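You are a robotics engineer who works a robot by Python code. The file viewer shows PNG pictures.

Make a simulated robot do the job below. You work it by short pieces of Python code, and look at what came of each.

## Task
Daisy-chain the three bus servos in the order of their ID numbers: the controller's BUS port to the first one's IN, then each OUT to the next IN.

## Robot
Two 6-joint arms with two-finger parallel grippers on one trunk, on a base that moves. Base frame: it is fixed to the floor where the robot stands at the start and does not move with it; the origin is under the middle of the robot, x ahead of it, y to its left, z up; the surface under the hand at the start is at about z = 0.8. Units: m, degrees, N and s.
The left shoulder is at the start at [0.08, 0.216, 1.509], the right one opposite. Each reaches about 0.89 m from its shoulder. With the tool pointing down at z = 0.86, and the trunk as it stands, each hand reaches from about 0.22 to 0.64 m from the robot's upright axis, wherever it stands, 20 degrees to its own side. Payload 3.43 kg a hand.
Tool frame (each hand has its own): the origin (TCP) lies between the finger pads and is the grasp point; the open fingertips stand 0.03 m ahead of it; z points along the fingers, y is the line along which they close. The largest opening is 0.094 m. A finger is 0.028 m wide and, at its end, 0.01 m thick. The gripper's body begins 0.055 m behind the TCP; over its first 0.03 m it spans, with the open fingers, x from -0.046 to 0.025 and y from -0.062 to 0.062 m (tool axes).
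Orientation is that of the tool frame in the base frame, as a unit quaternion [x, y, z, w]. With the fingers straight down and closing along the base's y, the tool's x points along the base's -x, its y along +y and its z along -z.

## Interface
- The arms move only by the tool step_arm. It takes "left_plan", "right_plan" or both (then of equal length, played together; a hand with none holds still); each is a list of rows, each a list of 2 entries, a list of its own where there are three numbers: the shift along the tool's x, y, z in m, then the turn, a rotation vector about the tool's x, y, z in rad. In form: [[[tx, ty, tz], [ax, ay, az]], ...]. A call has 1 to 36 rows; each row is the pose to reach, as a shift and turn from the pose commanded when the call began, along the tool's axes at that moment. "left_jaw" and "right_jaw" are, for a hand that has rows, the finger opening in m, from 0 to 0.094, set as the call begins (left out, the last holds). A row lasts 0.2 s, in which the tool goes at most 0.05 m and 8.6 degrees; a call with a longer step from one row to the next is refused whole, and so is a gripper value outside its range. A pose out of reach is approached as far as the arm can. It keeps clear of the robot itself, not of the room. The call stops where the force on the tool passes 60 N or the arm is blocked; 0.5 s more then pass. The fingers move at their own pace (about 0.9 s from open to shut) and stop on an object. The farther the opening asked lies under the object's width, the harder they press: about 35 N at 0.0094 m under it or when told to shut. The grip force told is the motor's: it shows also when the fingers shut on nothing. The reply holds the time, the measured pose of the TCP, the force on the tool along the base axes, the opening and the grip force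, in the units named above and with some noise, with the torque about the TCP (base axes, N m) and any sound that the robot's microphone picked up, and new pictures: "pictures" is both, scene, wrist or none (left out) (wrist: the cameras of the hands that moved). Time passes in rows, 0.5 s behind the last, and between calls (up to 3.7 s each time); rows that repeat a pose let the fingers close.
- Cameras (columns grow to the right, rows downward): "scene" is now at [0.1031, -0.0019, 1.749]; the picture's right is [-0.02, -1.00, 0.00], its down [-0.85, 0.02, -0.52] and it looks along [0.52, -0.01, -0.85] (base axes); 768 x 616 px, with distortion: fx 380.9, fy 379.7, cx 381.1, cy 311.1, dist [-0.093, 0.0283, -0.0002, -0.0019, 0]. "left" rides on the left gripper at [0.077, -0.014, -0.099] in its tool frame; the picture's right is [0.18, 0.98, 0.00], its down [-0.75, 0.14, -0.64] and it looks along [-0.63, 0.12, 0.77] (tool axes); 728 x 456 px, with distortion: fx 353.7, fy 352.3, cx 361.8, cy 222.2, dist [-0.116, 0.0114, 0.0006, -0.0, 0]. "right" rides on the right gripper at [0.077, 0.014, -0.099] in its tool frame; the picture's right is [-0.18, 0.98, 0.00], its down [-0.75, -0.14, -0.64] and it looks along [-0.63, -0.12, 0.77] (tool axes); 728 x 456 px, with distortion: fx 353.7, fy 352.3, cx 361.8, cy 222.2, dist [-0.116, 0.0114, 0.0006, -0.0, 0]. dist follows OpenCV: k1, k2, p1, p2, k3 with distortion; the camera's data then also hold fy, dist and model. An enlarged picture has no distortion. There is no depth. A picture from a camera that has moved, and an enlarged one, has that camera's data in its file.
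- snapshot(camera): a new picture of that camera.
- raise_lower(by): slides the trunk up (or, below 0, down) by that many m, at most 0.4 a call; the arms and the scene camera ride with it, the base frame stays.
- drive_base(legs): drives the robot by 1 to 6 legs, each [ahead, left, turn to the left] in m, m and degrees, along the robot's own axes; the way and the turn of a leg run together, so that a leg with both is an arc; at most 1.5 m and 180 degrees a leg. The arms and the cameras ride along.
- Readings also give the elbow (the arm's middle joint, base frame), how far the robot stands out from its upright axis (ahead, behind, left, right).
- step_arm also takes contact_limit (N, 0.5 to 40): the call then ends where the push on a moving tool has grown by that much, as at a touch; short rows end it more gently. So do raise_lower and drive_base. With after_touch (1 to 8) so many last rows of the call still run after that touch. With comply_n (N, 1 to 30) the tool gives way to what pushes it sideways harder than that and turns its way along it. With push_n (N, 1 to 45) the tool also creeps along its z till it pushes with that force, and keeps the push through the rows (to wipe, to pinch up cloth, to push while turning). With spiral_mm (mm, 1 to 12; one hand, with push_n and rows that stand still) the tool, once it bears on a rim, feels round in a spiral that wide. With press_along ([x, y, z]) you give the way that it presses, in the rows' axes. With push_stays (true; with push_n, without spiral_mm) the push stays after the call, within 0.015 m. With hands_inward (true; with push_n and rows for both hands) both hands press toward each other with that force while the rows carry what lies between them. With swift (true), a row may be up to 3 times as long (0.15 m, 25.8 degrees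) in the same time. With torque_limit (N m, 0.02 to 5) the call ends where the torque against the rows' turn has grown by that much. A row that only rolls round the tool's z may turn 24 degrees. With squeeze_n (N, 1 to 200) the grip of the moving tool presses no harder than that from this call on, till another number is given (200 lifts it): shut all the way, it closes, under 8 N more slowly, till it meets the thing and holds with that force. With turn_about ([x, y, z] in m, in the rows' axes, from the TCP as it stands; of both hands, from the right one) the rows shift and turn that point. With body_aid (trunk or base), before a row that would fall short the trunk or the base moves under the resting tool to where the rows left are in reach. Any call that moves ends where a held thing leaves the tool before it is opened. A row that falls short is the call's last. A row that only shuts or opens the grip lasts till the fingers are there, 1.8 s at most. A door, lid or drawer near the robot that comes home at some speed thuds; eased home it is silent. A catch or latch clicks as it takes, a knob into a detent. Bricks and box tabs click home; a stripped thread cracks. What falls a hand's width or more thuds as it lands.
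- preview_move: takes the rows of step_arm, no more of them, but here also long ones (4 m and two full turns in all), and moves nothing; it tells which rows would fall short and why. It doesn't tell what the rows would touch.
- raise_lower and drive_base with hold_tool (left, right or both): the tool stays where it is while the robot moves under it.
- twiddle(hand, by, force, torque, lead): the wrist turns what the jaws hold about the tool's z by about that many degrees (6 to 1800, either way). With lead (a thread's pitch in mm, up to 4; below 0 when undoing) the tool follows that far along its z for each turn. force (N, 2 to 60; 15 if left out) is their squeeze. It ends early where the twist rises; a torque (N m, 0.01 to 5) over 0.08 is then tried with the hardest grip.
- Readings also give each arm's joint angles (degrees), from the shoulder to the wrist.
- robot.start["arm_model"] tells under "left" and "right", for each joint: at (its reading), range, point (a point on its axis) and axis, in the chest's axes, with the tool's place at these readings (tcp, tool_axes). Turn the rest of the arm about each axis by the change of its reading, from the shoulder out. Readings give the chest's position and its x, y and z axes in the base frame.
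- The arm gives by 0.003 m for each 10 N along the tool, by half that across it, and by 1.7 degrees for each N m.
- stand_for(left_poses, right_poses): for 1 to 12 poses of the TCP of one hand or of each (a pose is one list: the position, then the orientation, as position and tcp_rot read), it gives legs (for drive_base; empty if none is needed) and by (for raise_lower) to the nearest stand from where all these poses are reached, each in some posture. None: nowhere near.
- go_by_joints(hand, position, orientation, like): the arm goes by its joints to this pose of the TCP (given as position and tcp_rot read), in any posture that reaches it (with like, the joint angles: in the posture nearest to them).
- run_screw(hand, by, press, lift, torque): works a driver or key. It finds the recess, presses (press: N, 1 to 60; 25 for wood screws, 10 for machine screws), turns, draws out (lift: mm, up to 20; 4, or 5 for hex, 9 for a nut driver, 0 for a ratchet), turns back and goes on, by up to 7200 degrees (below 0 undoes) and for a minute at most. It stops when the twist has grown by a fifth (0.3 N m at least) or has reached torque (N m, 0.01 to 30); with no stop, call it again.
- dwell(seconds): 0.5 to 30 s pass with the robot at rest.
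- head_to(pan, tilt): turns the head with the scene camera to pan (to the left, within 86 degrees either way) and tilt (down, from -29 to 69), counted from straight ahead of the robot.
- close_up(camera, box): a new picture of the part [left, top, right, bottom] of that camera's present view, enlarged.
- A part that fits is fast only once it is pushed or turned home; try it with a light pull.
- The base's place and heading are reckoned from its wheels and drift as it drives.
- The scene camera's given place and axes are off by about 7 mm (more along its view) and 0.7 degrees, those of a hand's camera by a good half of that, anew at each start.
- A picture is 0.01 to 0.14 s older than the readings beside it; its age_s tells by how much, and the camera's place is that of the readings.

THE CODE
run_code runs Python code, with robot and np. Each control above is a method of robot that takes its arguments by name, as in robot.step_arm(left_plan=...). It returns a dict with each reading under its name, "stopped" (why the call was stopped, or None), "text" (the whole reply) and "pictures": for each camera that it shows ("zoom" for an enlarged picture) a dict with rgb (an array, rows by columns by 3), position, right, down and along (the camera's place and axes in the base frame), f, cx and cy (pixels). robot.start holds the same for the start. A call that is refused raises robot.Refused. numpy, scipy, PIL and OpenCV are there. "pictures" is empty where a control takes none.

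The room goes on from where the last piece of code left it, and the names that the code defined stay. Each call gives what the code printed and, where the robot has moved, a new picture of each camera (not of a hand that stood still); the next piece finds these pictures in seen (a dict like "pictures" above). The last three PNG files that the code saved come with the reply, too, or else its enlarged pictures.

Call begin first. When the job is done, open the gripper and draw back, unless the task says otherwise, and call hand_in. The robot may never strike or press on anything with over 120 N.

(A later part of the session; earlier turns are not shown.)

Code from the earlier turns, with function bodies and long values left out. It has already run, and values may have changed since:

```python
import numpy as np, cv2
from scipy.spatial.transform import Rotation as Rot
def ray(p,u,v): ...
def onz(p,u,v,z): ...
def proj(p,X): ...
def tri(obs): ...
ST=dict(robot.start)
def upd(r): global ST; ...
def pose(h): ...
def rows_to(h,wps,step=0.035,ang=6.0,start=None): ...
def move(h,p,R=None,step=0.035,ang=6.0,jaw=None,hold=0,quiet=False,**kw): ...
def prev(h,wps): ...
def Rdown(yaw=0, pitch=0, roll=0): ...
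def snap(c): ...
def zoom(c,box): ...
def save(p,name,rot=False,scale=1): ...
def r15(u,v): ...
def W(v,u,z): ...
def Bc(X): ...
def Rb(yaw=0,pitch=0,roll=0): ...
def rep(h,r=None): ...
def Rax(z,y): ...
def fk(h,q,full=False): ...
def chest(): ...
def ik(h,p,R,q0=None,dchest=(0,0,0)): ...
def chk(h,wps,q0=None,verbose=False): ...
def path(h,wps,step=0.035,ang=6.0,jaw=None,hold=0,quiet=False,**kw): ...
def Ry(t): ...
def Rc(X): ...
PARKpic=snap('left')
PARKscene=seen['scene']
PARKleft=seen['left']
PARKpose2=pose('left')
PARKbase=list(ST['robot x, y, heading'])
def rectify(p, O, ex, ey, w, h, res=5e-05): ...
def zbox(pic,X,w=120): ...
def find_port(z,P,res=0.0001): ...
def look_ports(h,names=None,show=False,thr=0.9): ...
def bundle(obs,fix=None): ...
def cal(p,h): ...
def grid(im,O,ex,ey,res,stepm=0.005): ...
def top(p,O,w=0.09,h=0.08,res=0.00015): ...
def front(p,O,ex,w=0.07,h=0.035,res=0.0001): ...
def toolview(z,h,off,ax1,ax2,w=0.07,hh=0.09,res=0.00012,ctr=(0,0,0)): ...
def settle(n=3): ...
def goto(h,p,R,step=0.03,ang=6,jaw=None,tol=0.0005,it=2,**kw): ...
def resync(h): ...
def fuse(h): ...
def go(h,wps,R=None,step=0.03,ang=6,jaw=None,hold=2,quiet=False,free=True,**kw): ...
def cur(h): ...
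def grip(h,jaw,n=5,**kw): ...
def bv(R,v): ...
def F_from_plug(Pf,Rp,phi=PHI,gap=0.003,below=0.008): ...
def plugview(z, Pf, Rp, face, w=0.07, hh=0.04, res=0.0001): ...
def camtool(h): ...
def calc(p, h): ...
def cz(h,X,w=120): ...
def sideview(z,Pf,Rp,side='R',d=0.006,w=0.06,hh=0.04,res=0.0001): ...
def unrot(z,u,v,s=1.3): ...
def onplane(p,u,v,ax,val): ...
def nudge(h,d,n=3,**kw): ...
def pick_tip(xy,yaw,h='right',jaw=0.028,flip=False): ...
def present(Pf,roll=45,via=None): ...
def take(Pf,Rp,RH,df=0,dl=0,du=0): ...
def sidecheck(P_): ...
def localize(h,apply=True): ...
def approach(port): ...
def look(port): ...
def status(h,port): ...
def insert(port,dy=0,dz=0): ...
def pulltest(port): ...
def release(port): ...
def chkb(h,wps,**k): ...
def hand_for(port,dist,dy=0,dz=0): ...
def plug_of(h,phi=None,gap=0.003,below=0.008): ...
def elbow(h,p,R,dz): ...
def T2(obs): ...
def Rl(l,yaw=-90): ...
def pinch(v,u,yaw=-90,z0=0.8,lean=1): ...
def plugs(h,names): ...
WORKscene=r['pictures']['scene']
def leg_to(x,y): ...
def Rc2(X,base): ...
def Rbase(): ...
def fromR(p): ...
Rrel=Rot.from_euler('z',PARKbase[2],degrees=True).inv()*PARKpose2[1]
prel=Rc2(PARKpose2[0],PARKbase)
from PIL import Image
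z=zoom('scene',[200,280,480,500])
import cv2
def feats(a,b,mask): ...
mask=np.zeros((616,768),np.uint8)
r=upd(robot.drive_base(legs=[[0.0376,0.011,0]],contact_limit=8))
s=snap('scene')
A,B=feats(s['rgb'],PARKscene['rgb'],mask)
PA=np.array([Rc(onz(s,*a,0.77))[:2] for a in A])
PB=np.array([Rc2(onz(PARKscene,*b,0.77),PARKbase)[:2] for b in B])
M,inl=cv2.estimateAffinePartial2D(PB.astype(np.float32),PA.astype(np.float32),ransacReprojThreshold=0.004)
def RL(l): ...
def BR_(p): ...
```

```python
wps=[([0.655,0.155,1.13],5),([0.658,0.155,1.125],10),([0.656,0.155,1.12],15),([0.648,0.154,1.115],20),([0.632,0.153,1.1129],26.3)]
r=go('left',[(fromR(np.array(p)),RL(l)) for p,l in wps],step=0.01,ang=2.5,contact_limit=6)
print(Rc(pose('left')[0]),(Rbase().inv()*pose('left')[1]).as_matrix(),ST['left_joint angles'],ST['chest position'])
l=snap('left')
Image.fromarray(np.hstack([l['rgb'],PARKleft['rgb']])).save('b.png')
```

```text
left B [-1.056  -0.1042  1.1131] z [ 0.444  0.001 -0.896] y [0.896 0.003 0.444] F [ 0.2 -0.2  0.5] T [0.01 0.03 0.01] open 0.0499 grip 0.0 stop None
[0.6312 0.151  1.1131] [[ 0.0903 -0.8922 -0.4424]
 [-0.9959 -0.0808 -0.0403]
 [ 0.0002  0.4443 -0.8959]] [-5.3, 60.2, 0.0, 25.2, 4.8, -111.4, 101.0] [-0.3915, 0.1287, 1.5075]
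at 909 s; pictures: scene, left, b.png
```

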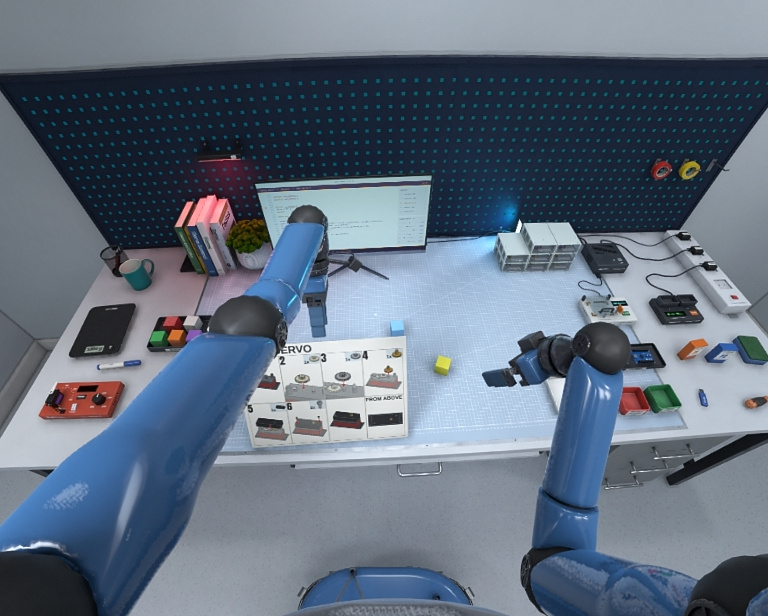

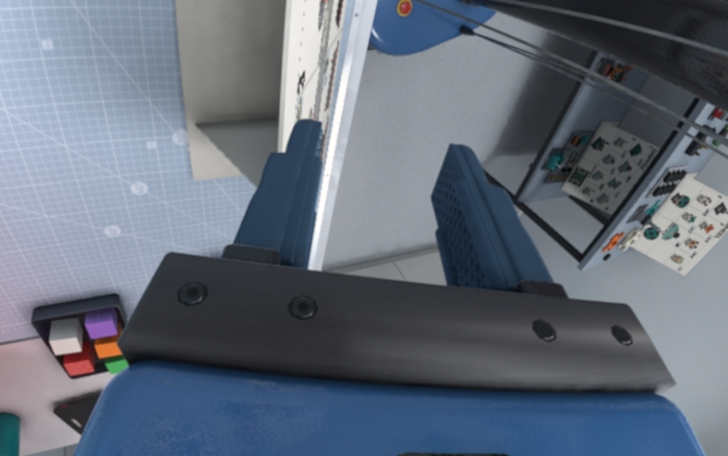

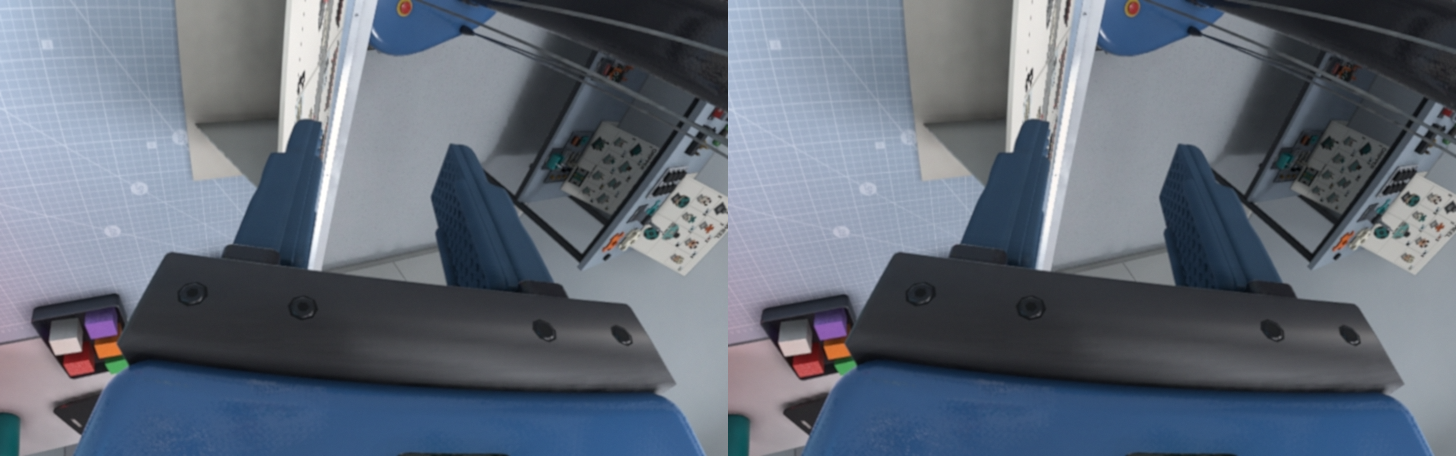

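```python
r=upd(robot.raise_lower(by=-0.072,contact_limit=3));resync('left');resync('right')
print(r['stopped'],Rc(pose('left')[0]),ST['chest position']);rep('left');rep('right')
l=snap('left')
Image.fromarray(np.hstack([l['rgb'],PARKpic['rgb']])).save('b.png')
```

```text
None [0.6313 0.1506 1.0411] [-0.3936, 0.1295, 1.4372]
left B [-1.0561 -0.1038  1.0411] z [ 0.444  0.001 -0.896] y [0.896 0.003 0.444] F [ 0.1 -0.7  0.3] T [0.   0.   0.01] open 0.0499 grip 0.1 stop None
right B [-0.8818  0.2708  1.0771] z [-0.44  -0.238 -0.866] y [ 0.476 -0.88  -0.   ] F [0.3 0.5 0.7] T [ 0.01  0.01 -0.02] open 0.0943 grip 0.0 stop None
at 914 s; pictures: scene, right, left, b.png
```

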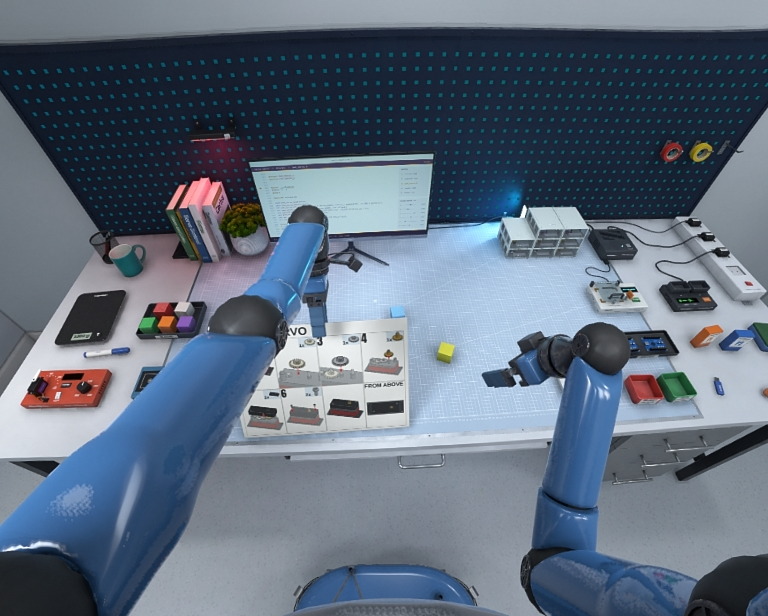

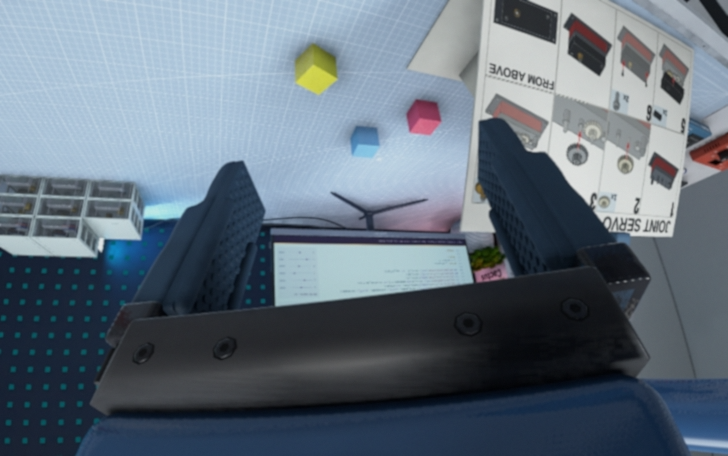

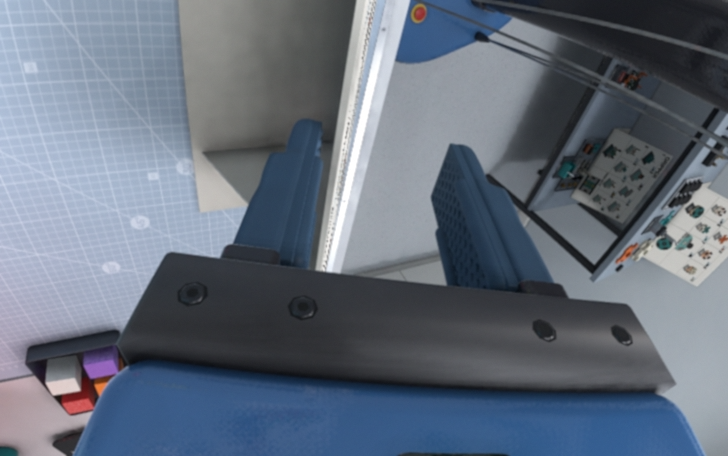

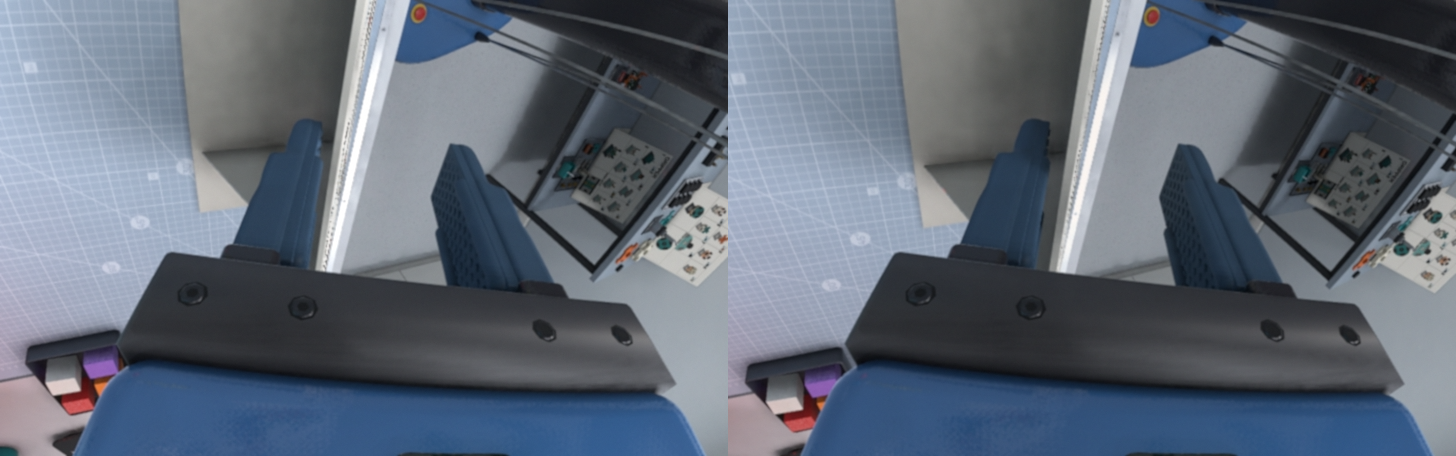

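```python
r=go('left',fromR(np.array([0.6200,0.1515,1.012])),RL(26.3),step=0.004,contact_limit=4)
print(Rc(pose('left')[0]))
l=snap('left')
Image.fromarray(np.hstack([l['rgb'],PARKpic['rgb']])).save('a.png')
if not r['stopped']:
    for j in [0.038,0.028,0.02,0.012]:
        grip('left',j,3)
l=snap('left');Image.fromarray(l['rgb']).save('b.png')
```

```text
left B [-1.0442 -0.1062  1.013 ] z [ 0.444  0.001 -0.896] y [0.896 0.003 0.444] F [-0.3  0.1  0.2] T [-0.03 -0.01  0.02] open 0.0499 grip 0.2 stop None
[0.6193 0.1519 1.013 ]
left B [-1.0447 -0.1061  1.0126] z [ 0.446  0.    -0.895] y [0.895 0.003 0.446] F [-0.6  0.4  0.1] T [ 0.01 -0.01 -0.02] open 0.038 grip 0.1 stop None
left B [-1.0473 -0.1053  1.0137] z [ 0.446  0.    -0.895] y [0.895 0.003 0.446] F [-1.1  0.6 -0.2] T [ 0.04 -0.02 -0.02] open 0.0284 grip 0.3 stop None
left B [-1.0446 -0.107   1.013 ] z [ 0.436  0.    -0.9  ] y [0.9   0.003 0.436] F [-0.6  0.4  0.5] T [-0.01 -0.   -0.01] open 0.02 grip 0.8 stop None
left B [-1.0451 -0.107   1.0126] z [ 0.436  0.    -0.9  ] y [0.9   0.003 0.436] F [-1.  -0.8  0.5] T [-0.04 -0.04 -0.02] open 0.0126 grip 0.1 stop None
at 921 s; pictures: scene, left, a.png, b.png
```

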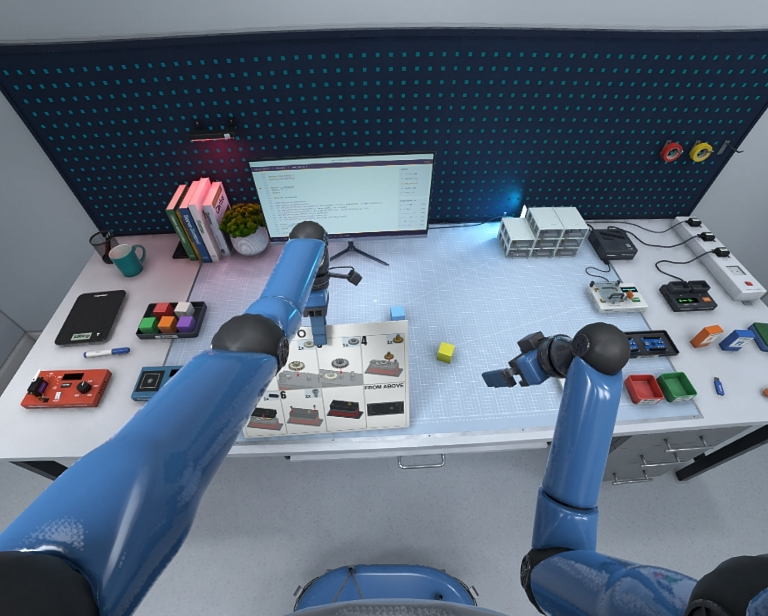

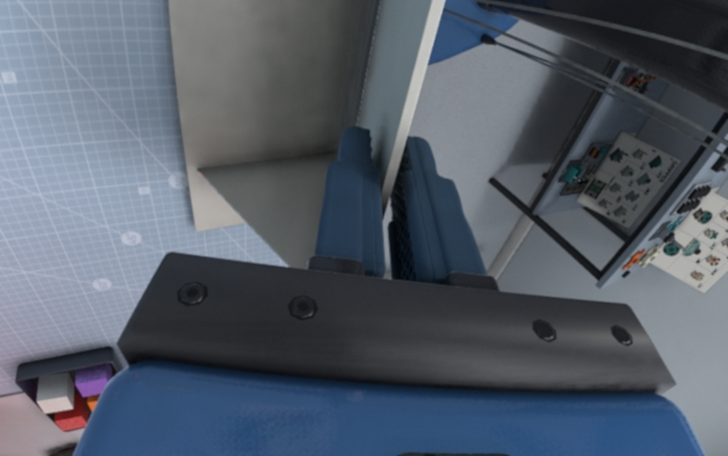

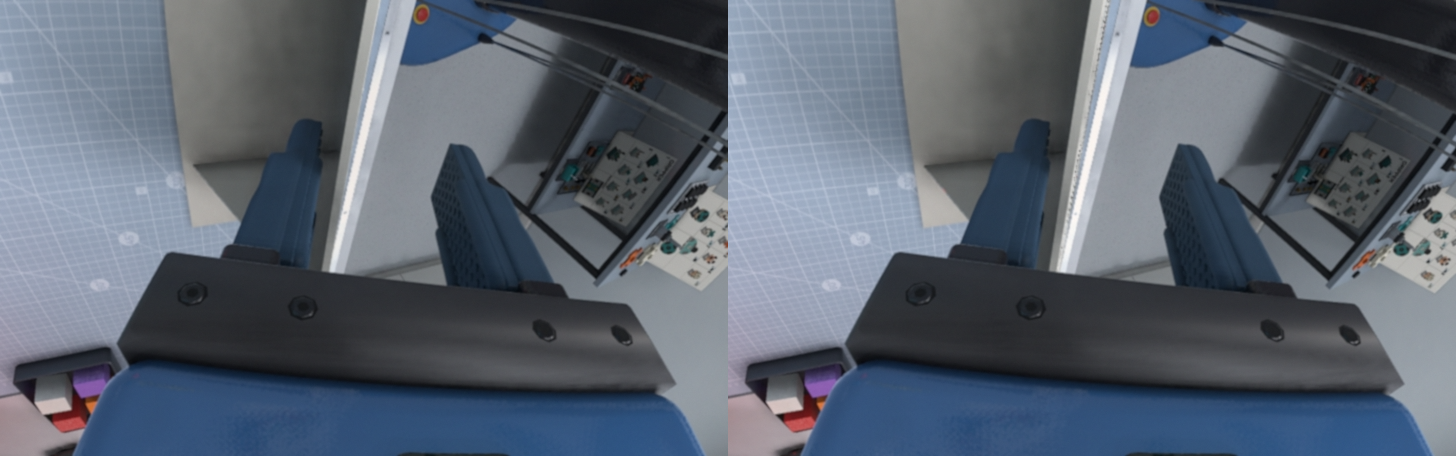

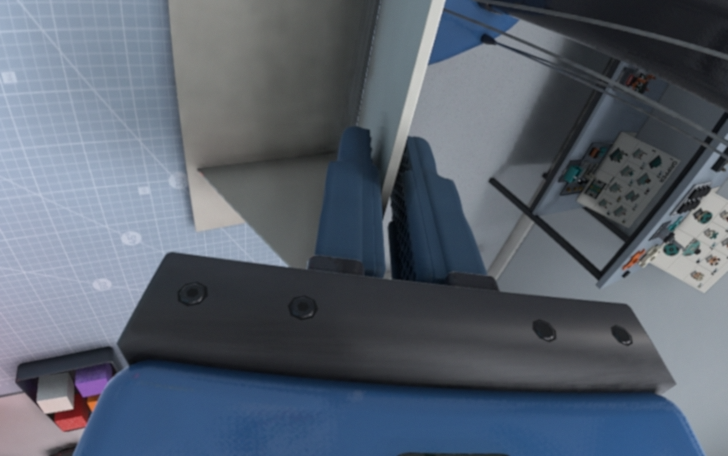

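```python
grip('left',0.0,6)
r=upd(robot.dwell(seconds=1));print(ST['left_mean force'])
r=upd(robot.raise_lower(by=0.02));resync('left');resync('right')
r=upd(robot.dwell(seconds=1));print(ST['left_mean force']);rep('left')
```

```text
left B [-1.044  -0.1068  1.0137] z [ 0.442  0.    -0.897] y [ 0.897 -0.     0.442] F [ 0.3  0.7 -0.1] T [ 0.02 -0.12 -0.11] open 0.007 grip 34.9 stop None
[-0.12, 0.35, -0.19]
[0.25, 0.11, -2.91]
left B [-1.045  -0.1069  1.0334] z [ 0.439  0.004 -0.899] y [0.899 0.004 0.439] F [ 0.4  0.  -3. ] T [ 0.06  0.15 -0.03] open 0.0069 grip 34.7 stop None
at 926 s; pictures: scene, right, left
```

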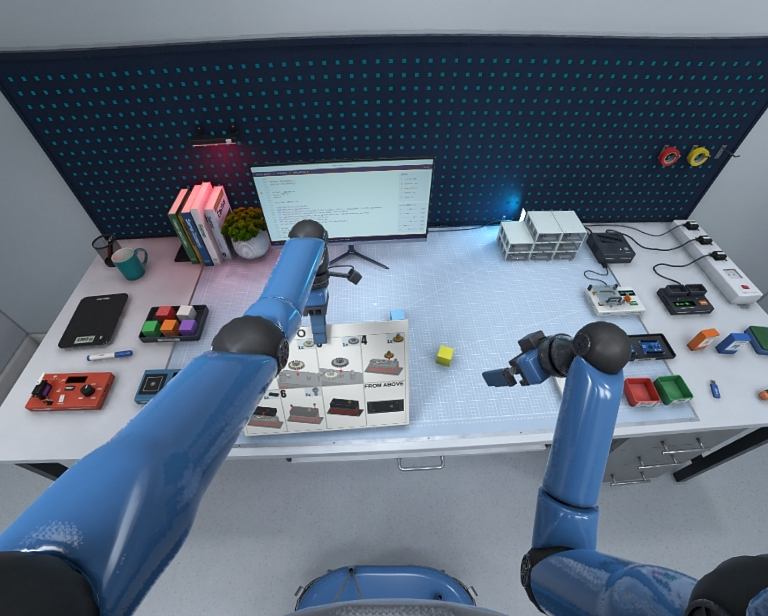

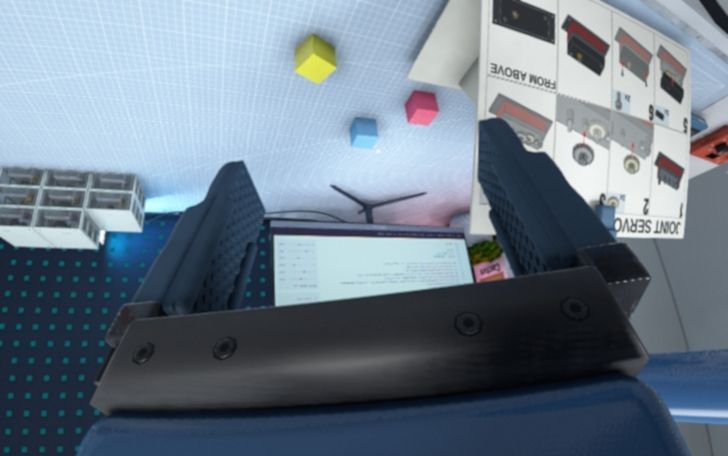

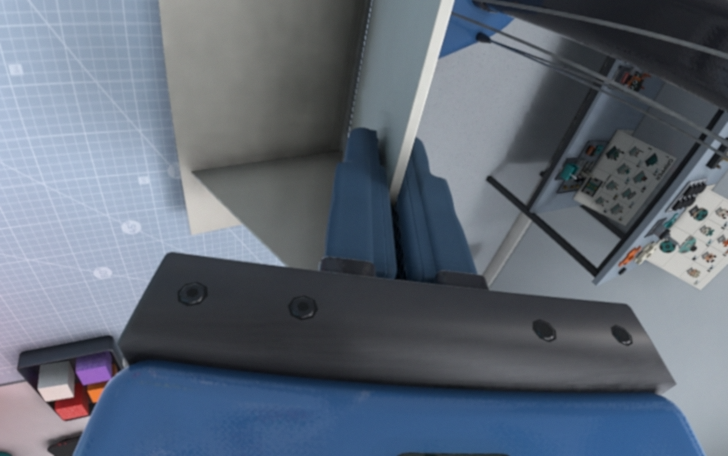

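```python
r=upd(robot.raise_lower(by=0.049));resync('left');resync('right')
print(r['stopped'],Rc(pose('left')[0]),ST['chest position'])
p=Rc(pose('left')[0]);
r=go('left',fromR(np.array([0.626,p[1],1.100])),RL(26.3),step=0.004)
print(Rc(pose('left')[0]),ST['left_joint angles'])
r=upd(robot.drive_base(legs=[[-0.23,0,0],[0,-0.22,0]],contact_limit=6))
print(r['stopped'],ST['robot x, y, heading'],ST['stands out']); resync('left');resync('right');rep('left')
```

```text
None [0.6211 0.1525 1.0801] [-0.393, 0.1288, 1.5042]
left B [-1.0513 -0.1057  1.1022] z [ 0.44   0.002 -0.898] y [0.898 0.004 0.44 ] F [-0.4 -0.3 -2.3] T [ 0.02  0.11 -0.02] open 0.0069 grip 34.6 stop None
[0.6263 0.152  1.1022] [-5.2, 56.9, 0.0, 30.7, 4.9, -113.3, 101.1]
None [-0.0947, 0.2285, 155.7] [0.771, 0.38, 0.379, 0.368]
left B [-0.8019  0.0875  1.1038] z [ 0.441 -0.001 -0.898] y [0.898 0.    0.441] F [ 0.4 -0.7 -2.4] T [0.02 0.1  0.  ] open 0.0073 grip 34.8 stop None
at 939 s; pictures: scene, right, left
```

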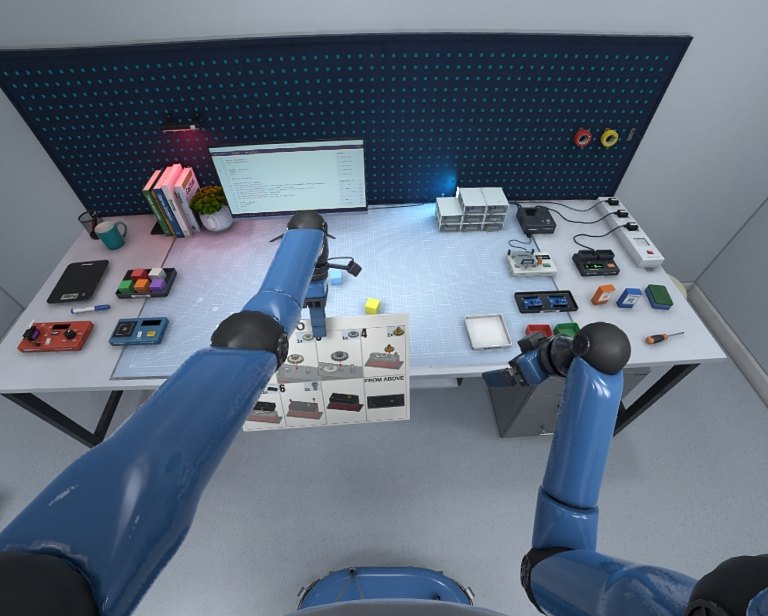

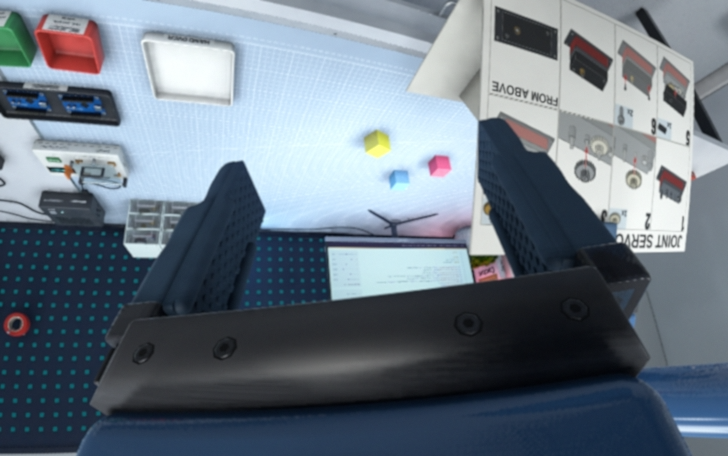

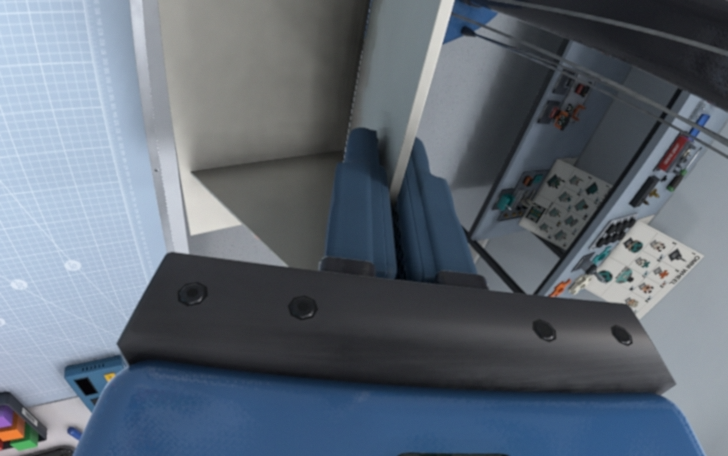

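```python
r=upd(robot.drive_base(legs=[[0,0,-60],[0,0,-45]],contact_limit=6))
print(r['stopped'],ST['robot x, y, heading'],ST['stands out']); resync('left');resync('right');rep('left')
```

```text
None [-0.0947, 0.2286, 53.6] [0.771, 0.374, 0.353, 0.348]
left B [-0.1228  0.8266  1.103 ] z [-0.093 -0.433 -0.896] y [-0.188 -0.876  0.443] F [-0.5  0.1 -2.6] T [ 0.13 -0.03  0.03] open 0.0073 grip 34.8 stop None
at 954 s; pictures: scene, right, left
```

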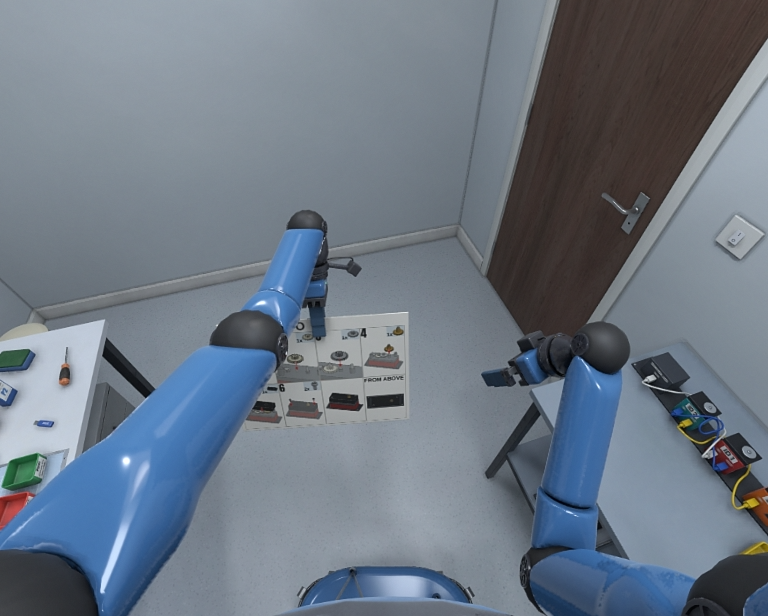

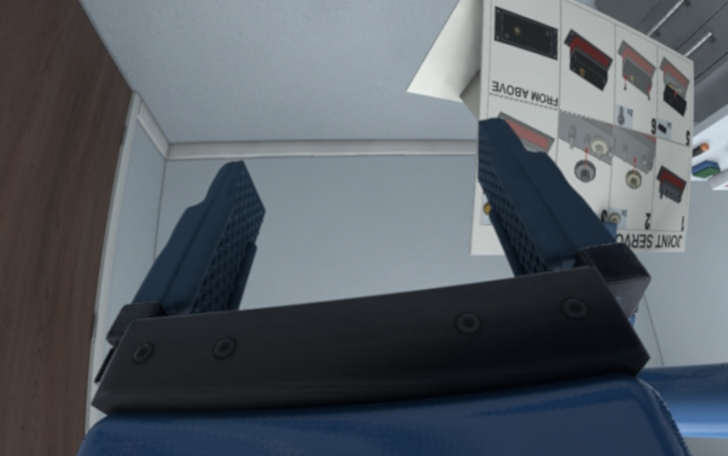

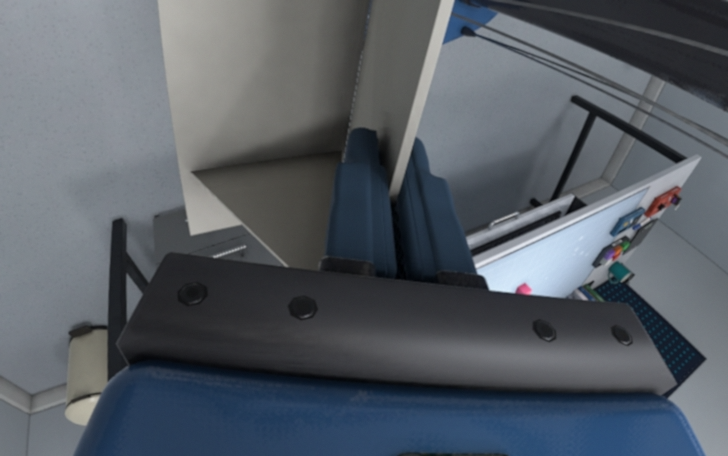

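```python
s=snap('scene')
for n,(u,v) in dict(benchFL=(528,390),railFL=(632,362)).items(): 
    X=Rc(onz(s,u,v,0.8));print(n,X,np.hypot(*X[:2]))
r=upd(robot.drive_base(legs=[[0,0,-40]],contact_limit=4))
print(r['stopped'],ST['robot x, y, heading'],ST['stands out']); resync('left');resync('right');rep('left')
s=snap('scene')
z=zoom('scene',[380,200,700,456]);Image.fromarray(z['rgb']).save('a.png')
Image.fromarray(WORKscene['rgb']).save('b.png')
```

```text
benchFL [ 0.6207 -0.419   0.8   ] 0.7488823930314347
railFL [ 0.7092 -0.7703  0.8   ] 1.0471202412327607
None [-0.0931, 0.2309, 14.4] [0.771, 0.36, 0.378, 0.376]
left B [0.2722 0.6583 1.1032] z [-0.344 -0.277 -0.897] y [-0.699 -0.563  0.441] F [-0.4  0.7 -3.1] T [ 0.07 -0.13  0.02] open 0.0073 grip 34.8 stop None
at 960 s; pictures: scene, right, left, a.png, b.png
```

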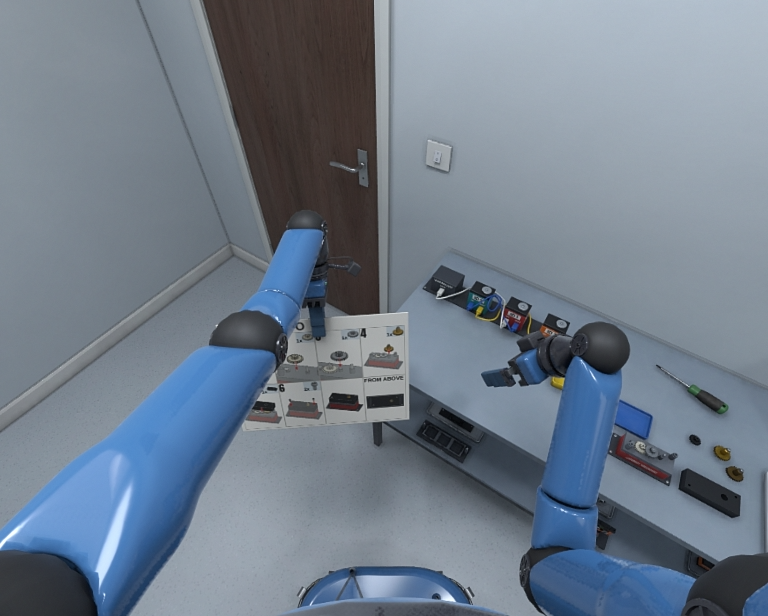

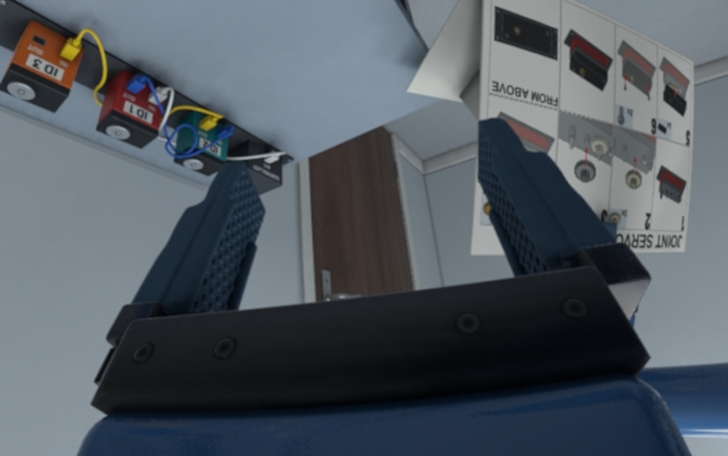

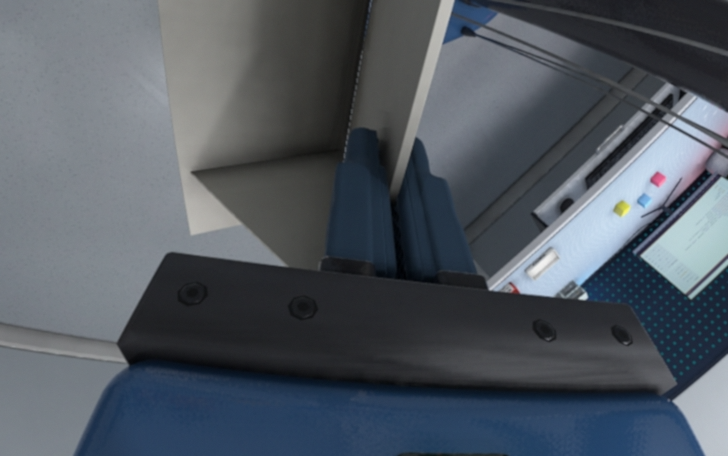

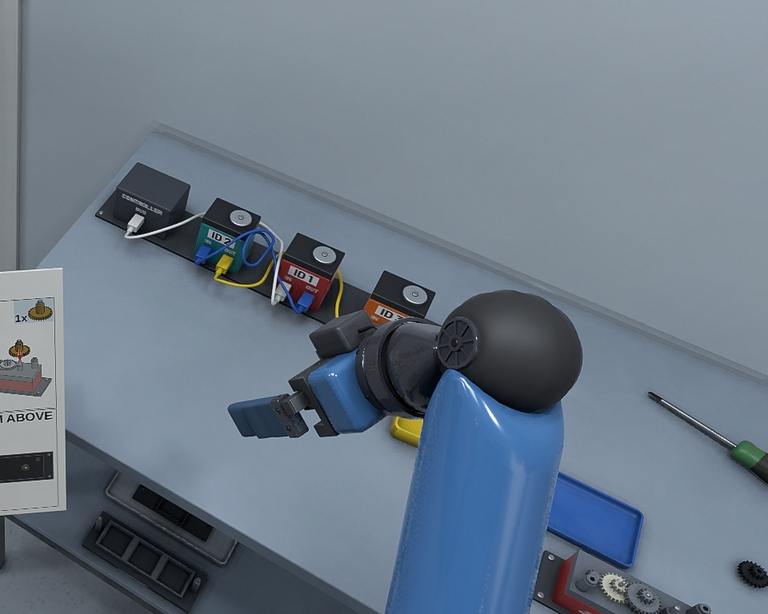

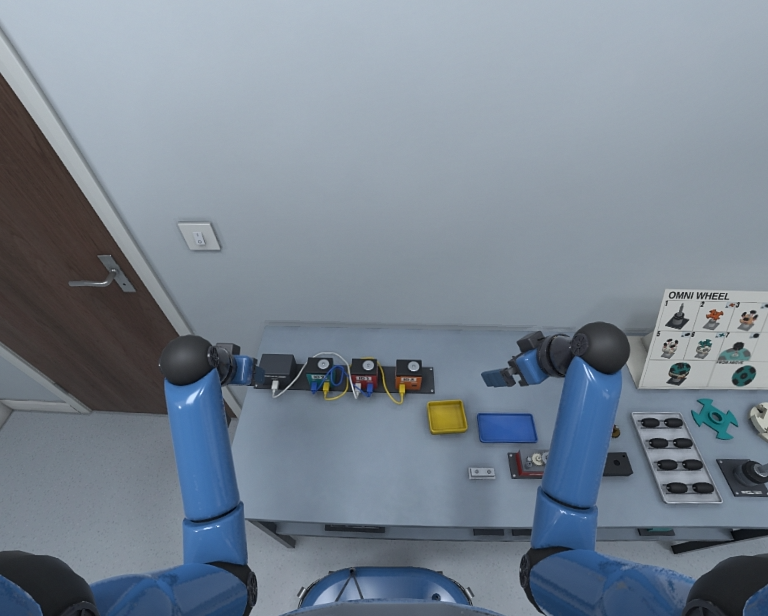

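```python
P=lambda pic,u,v,zz=0.8: Rc(onz(pic,u,v,zz))
a=P(z,95,214);b=P(z,322,321);print('rail',a,b,np.degrees(np.arctan2(-(a-b)[0],(a-b)[1])))
c=P(z,66,431);d=P(z,350,610);print('bench edge',c,d,np.degrees(np.arctan2(-(c-d)[0],(c-d)[1])))
rp=cal(snap('right'),'right')
# card corners: triangulate scene zoom + right cam
for n,ps,pr in [('TR',(63,268),(471.5,253.5)),]:
    print(n,tri([(z,*ps),(rp,*pr)]))
# WORK reference
Pw=lambda u,v,zz=0.8: Bc(onz(WORKscene,u,v,zz))
print('work railFL',Pw(252.5,388),'railFR',Pw(434,393),'bench FL',Pw(243,519))
```

```text
rail [ 1.0174 -0.1414  0.8   ] [ 0.8145 -0.4435  0.8   ] -33.88550482579559
bench edge [ 0.6414 -0.0803  0.8   ] [ 0.423  -0.3816  0.8   ] -35.92994543449703
TR (array([0.5404, 0.3348, 1.1171]), [0.0045, 0.0045])
work railFL [0.7419 0.6393 0.8   ] railFR [0.7441 0.1265 0.8   ] bench FL [0.4014 0.5817 0.8   ]
at 960 s; pictures: none, as the robot has not moved
```

```python
r=upd(robot.drive_base(legs=[[0,0,-36.5]],contact_limit=3))
print(r['stopped'],ST['robot x, y, heading'],ST['stands out']); resync('left');resync('right');rep('left')
s=snap('scene')
z=zoom('scene',[200,240,480,464]);Image.fromarray(z['rgb']).save('a.png')
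```

```text
None [-0.0898, 0.2261, -21.8] [0.771, 0.388, 0.347, 0.348]
left B [0.468  0.31   1.1025] z [-0.441 -0.021 -0.897] y [-0.896 -0.045  0.441] F [-0.6 -0.  -3.3] T [-0.05 -0.13 -0.03] open 0.0073 grip 35.2 stop None
at 965 s; pictures: scene, right, left, a.png
```

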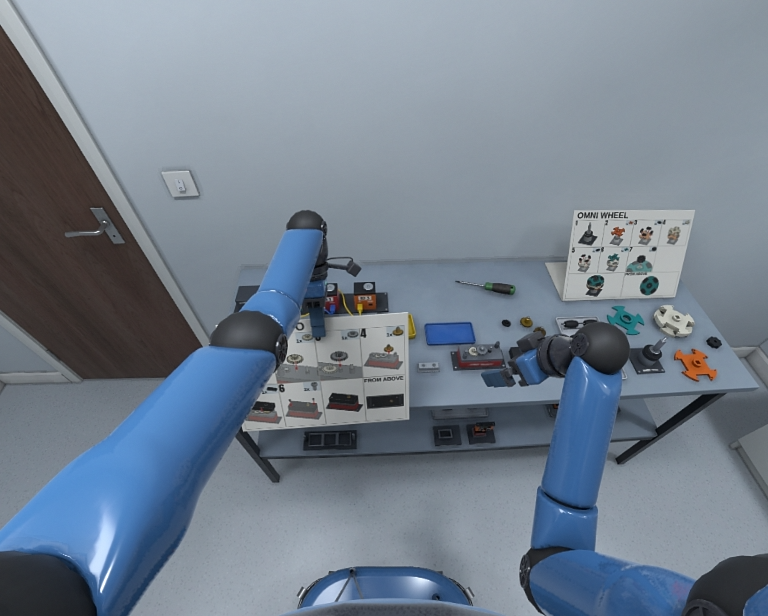

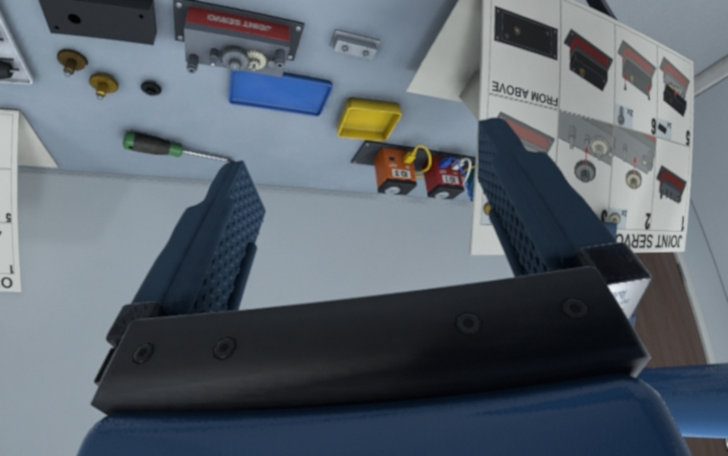

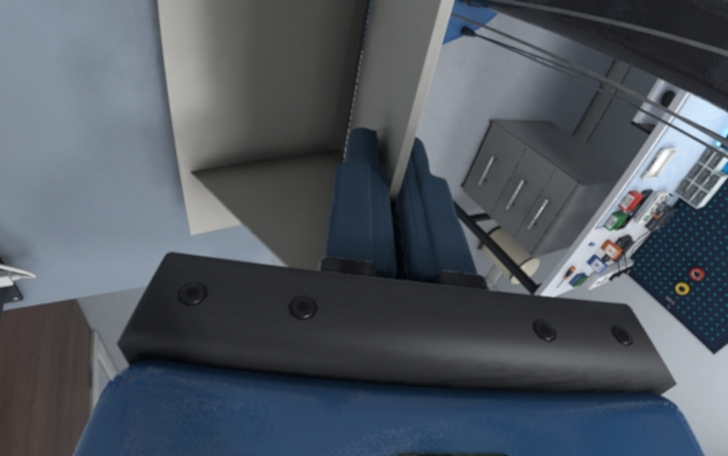

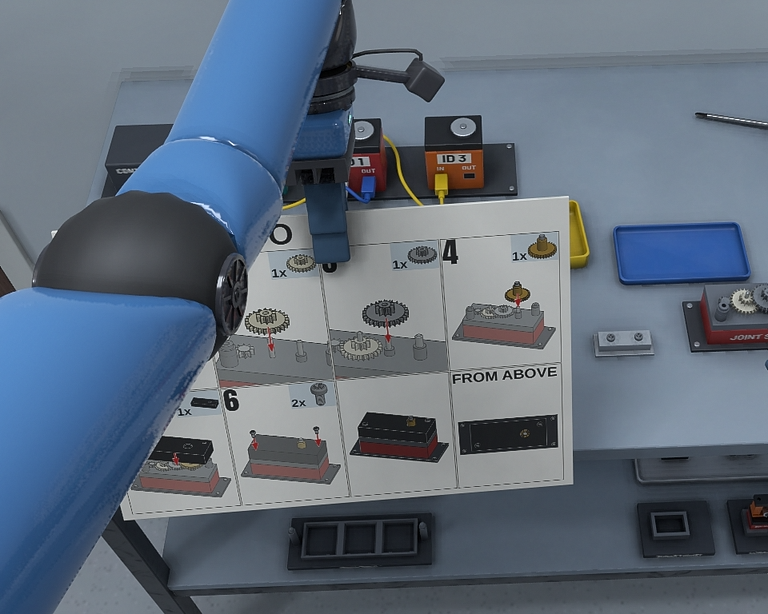

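```python
rp=cal(snap('right'),'right');lp=cal(snap('left'),'left')
FR=P(z,517,195);m=P(z,366,199.5);print('railFR',FR,m,np.degrees(np.arctan2(-(m-FR)[0],(m-FR)[1])))
e1=P(s,412,414);e2=P(s,756,388);print('bench edge',e1,e2,np.degrees(np.arctan2(-(e1-e2)[0],(e1-e2)[1])))
e1w=Pw(300,521);e2w=Pw(760,528);print('work edge',e1w,e2w,np.degrees(np.arctan2(-(e1w-e2w)[0],(e1w-e2w)[1])))
for n,ps,pr in [('TR',(569,196),(471.5,253.5)),('TL',(52,231),(686,250))]:
    X,e=tri([(z,*ps),(rp,*pr)]);print(n,Rc(X),e)
for zz in (0.84,0.845,0.85):
    print(zz,'BR',P(z,573,484,zz),'BL',P(z,122,518,zz),'footBR',Rc(onz(rp,407,91,zz+0.012)),'footBL',Rc(onz(lp,190,235,zz+0.012)))
print('railFR by right cam',Rc(onz(rp,350.5,161,0.803)),Rc(onz(rp,365,140.5,0.803)))
Image.fromarray(robot.start['pictures']['scene']['rgb']).save('a.png')
```

```text
railFR [ 0.9068 -0.019   0.8   ] [0.8986 0.1662 0.8   ] 2.533720096704887
bench edge [ 0.5485 -0.0798  0.8   ] [ 0.6146 -1.1191  0.8   ] 3.638038392189635
work edge [0.4041 0.4491 0.8   ] [ 0.4009 -0.6291  0.8   ] -0.1701115772976354
TR [ 0.6381 -0.053   1.1152] [0.0043, 0.0043]
TL [0.6007 0.3605 1.1142] [0.0036, 0.0036]
0.84 BR [ 0.5156 -0.0689  0.84  ] BL [0.48   0.3522 0.84  ] footBR [ 0.7048 -0.0375  0.852 ] footBL [0.6713 0.3772 0.852 ]
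0.845 BR [ 0.5133 -0.0685  0.845 ] BL [0.478  0.3502 0.845 ] footBR [ 0.7001 -0.0412  0.857 ] footBL [0.6717 0.3727 0.857 ]
0.85 BR [ 0.5111 -0.0681  0.85  ] BL [0.476  0.3483 0.85  ] footBR [ 0.6954 -0.0449  0.862 ] footBL [0.672  0.3683 0.862 ]
railFR by right cam [ 0.9819 -0.0034  0.803 ] [ 0.9018 -0.0062  0.803 ]
at 965 s; pictures: a.png
```

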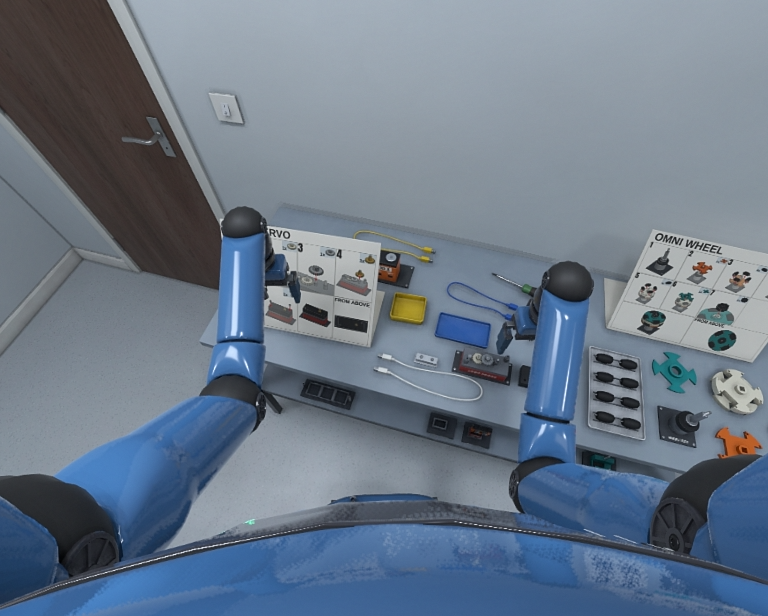

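```python
r=upd(robot.drive_base(legs=[[0,0.0895,0],[0.10,0,0]],contact_limit=3))
print(r['stopped'],ST['robot x, y, heading']); resync('left');resync('right');rep('left')
s=snap('scene')
z=zoom('scene',[200,240,480,464]);Image.fromarray(z['rgb']).save('a.png')
zr=zoom('right',[300,0,620,200]);Image.fromarray(zr['rgb']).save('b.png')
```

```text
None [0.0291, 0.2743, -21.7]
left B [0.5691 0.3941 1.1026] z [-0.439 -0.022 -0.898] y [-0.897 -0.045  0.44 ] F [ 0.6  0.4 -2.9] T [-0.03 -0.15  0.04] open 0.0073 grip 35.4 stop None
at 970 s; pictures: scene, right, left, a.png, b.png
```

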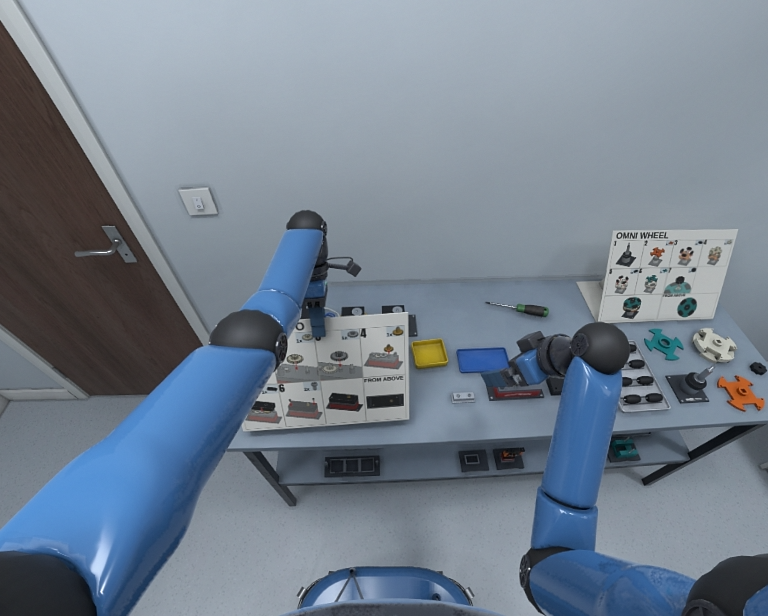

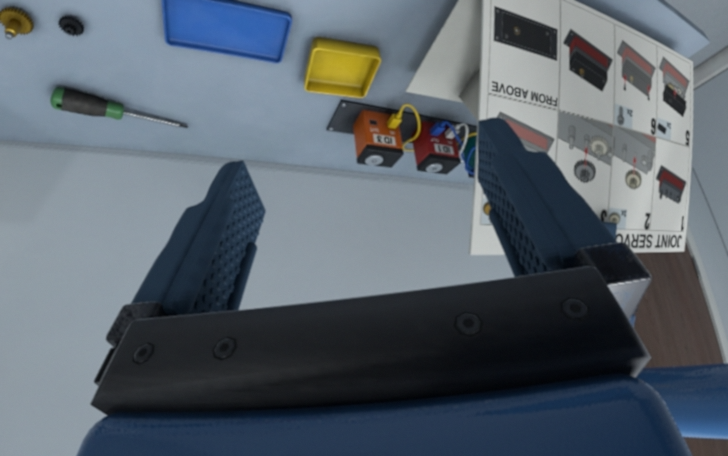

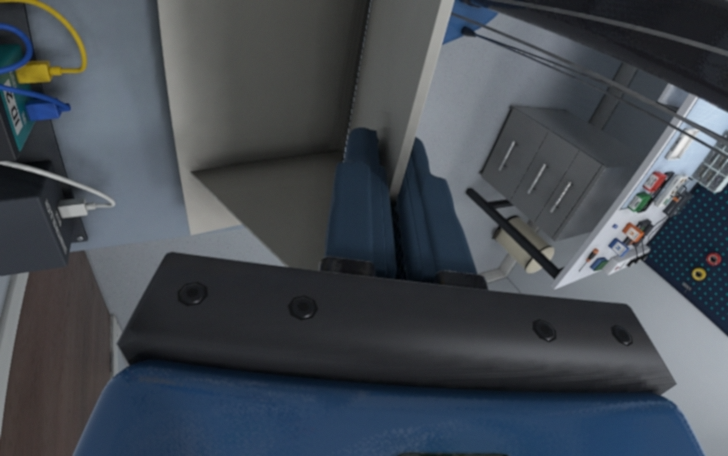

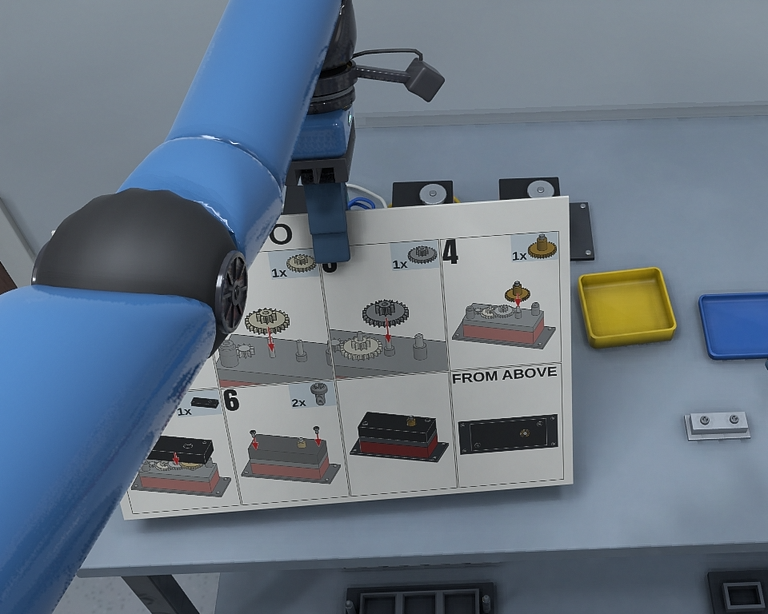

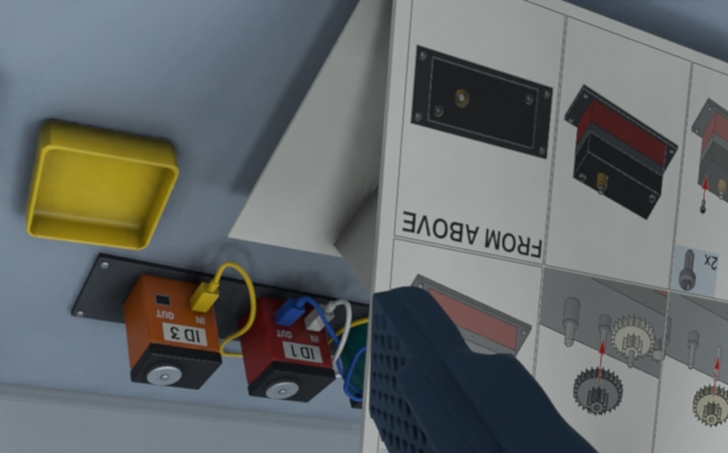

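```python
r=upd(robot.raise_lower(by=-0.028,contact_limit=2));resync('left');resync('right');print(r['stopped']);rep('left')
s=snap('scene');z=zoom('scene',[200,240,480,464]);Image.fromarray(z['rgb']).save('a.png')
zr=cal(zoom('right',[300,0,620,200]),'right');Image.fromarray(zr['rgb']).save('b.png')
zl=cal(zoom('left',[0,0,400,280]),'left');Image.fromarray(zl['rgb']).save('c.png')
```

```text
None
left B [0.5693 0.3938 1.0746] z [-0.44  -0.024 -0.897] y [-0.896 -0.045  0.441] F [-0.4  0.4 -2.1] T [ 0.02 -0.13 -0.01] open 0.0073 grip 34.8 stop None
at 972 s; pictures: scene, right, left, a.png, b.png, c.png
```

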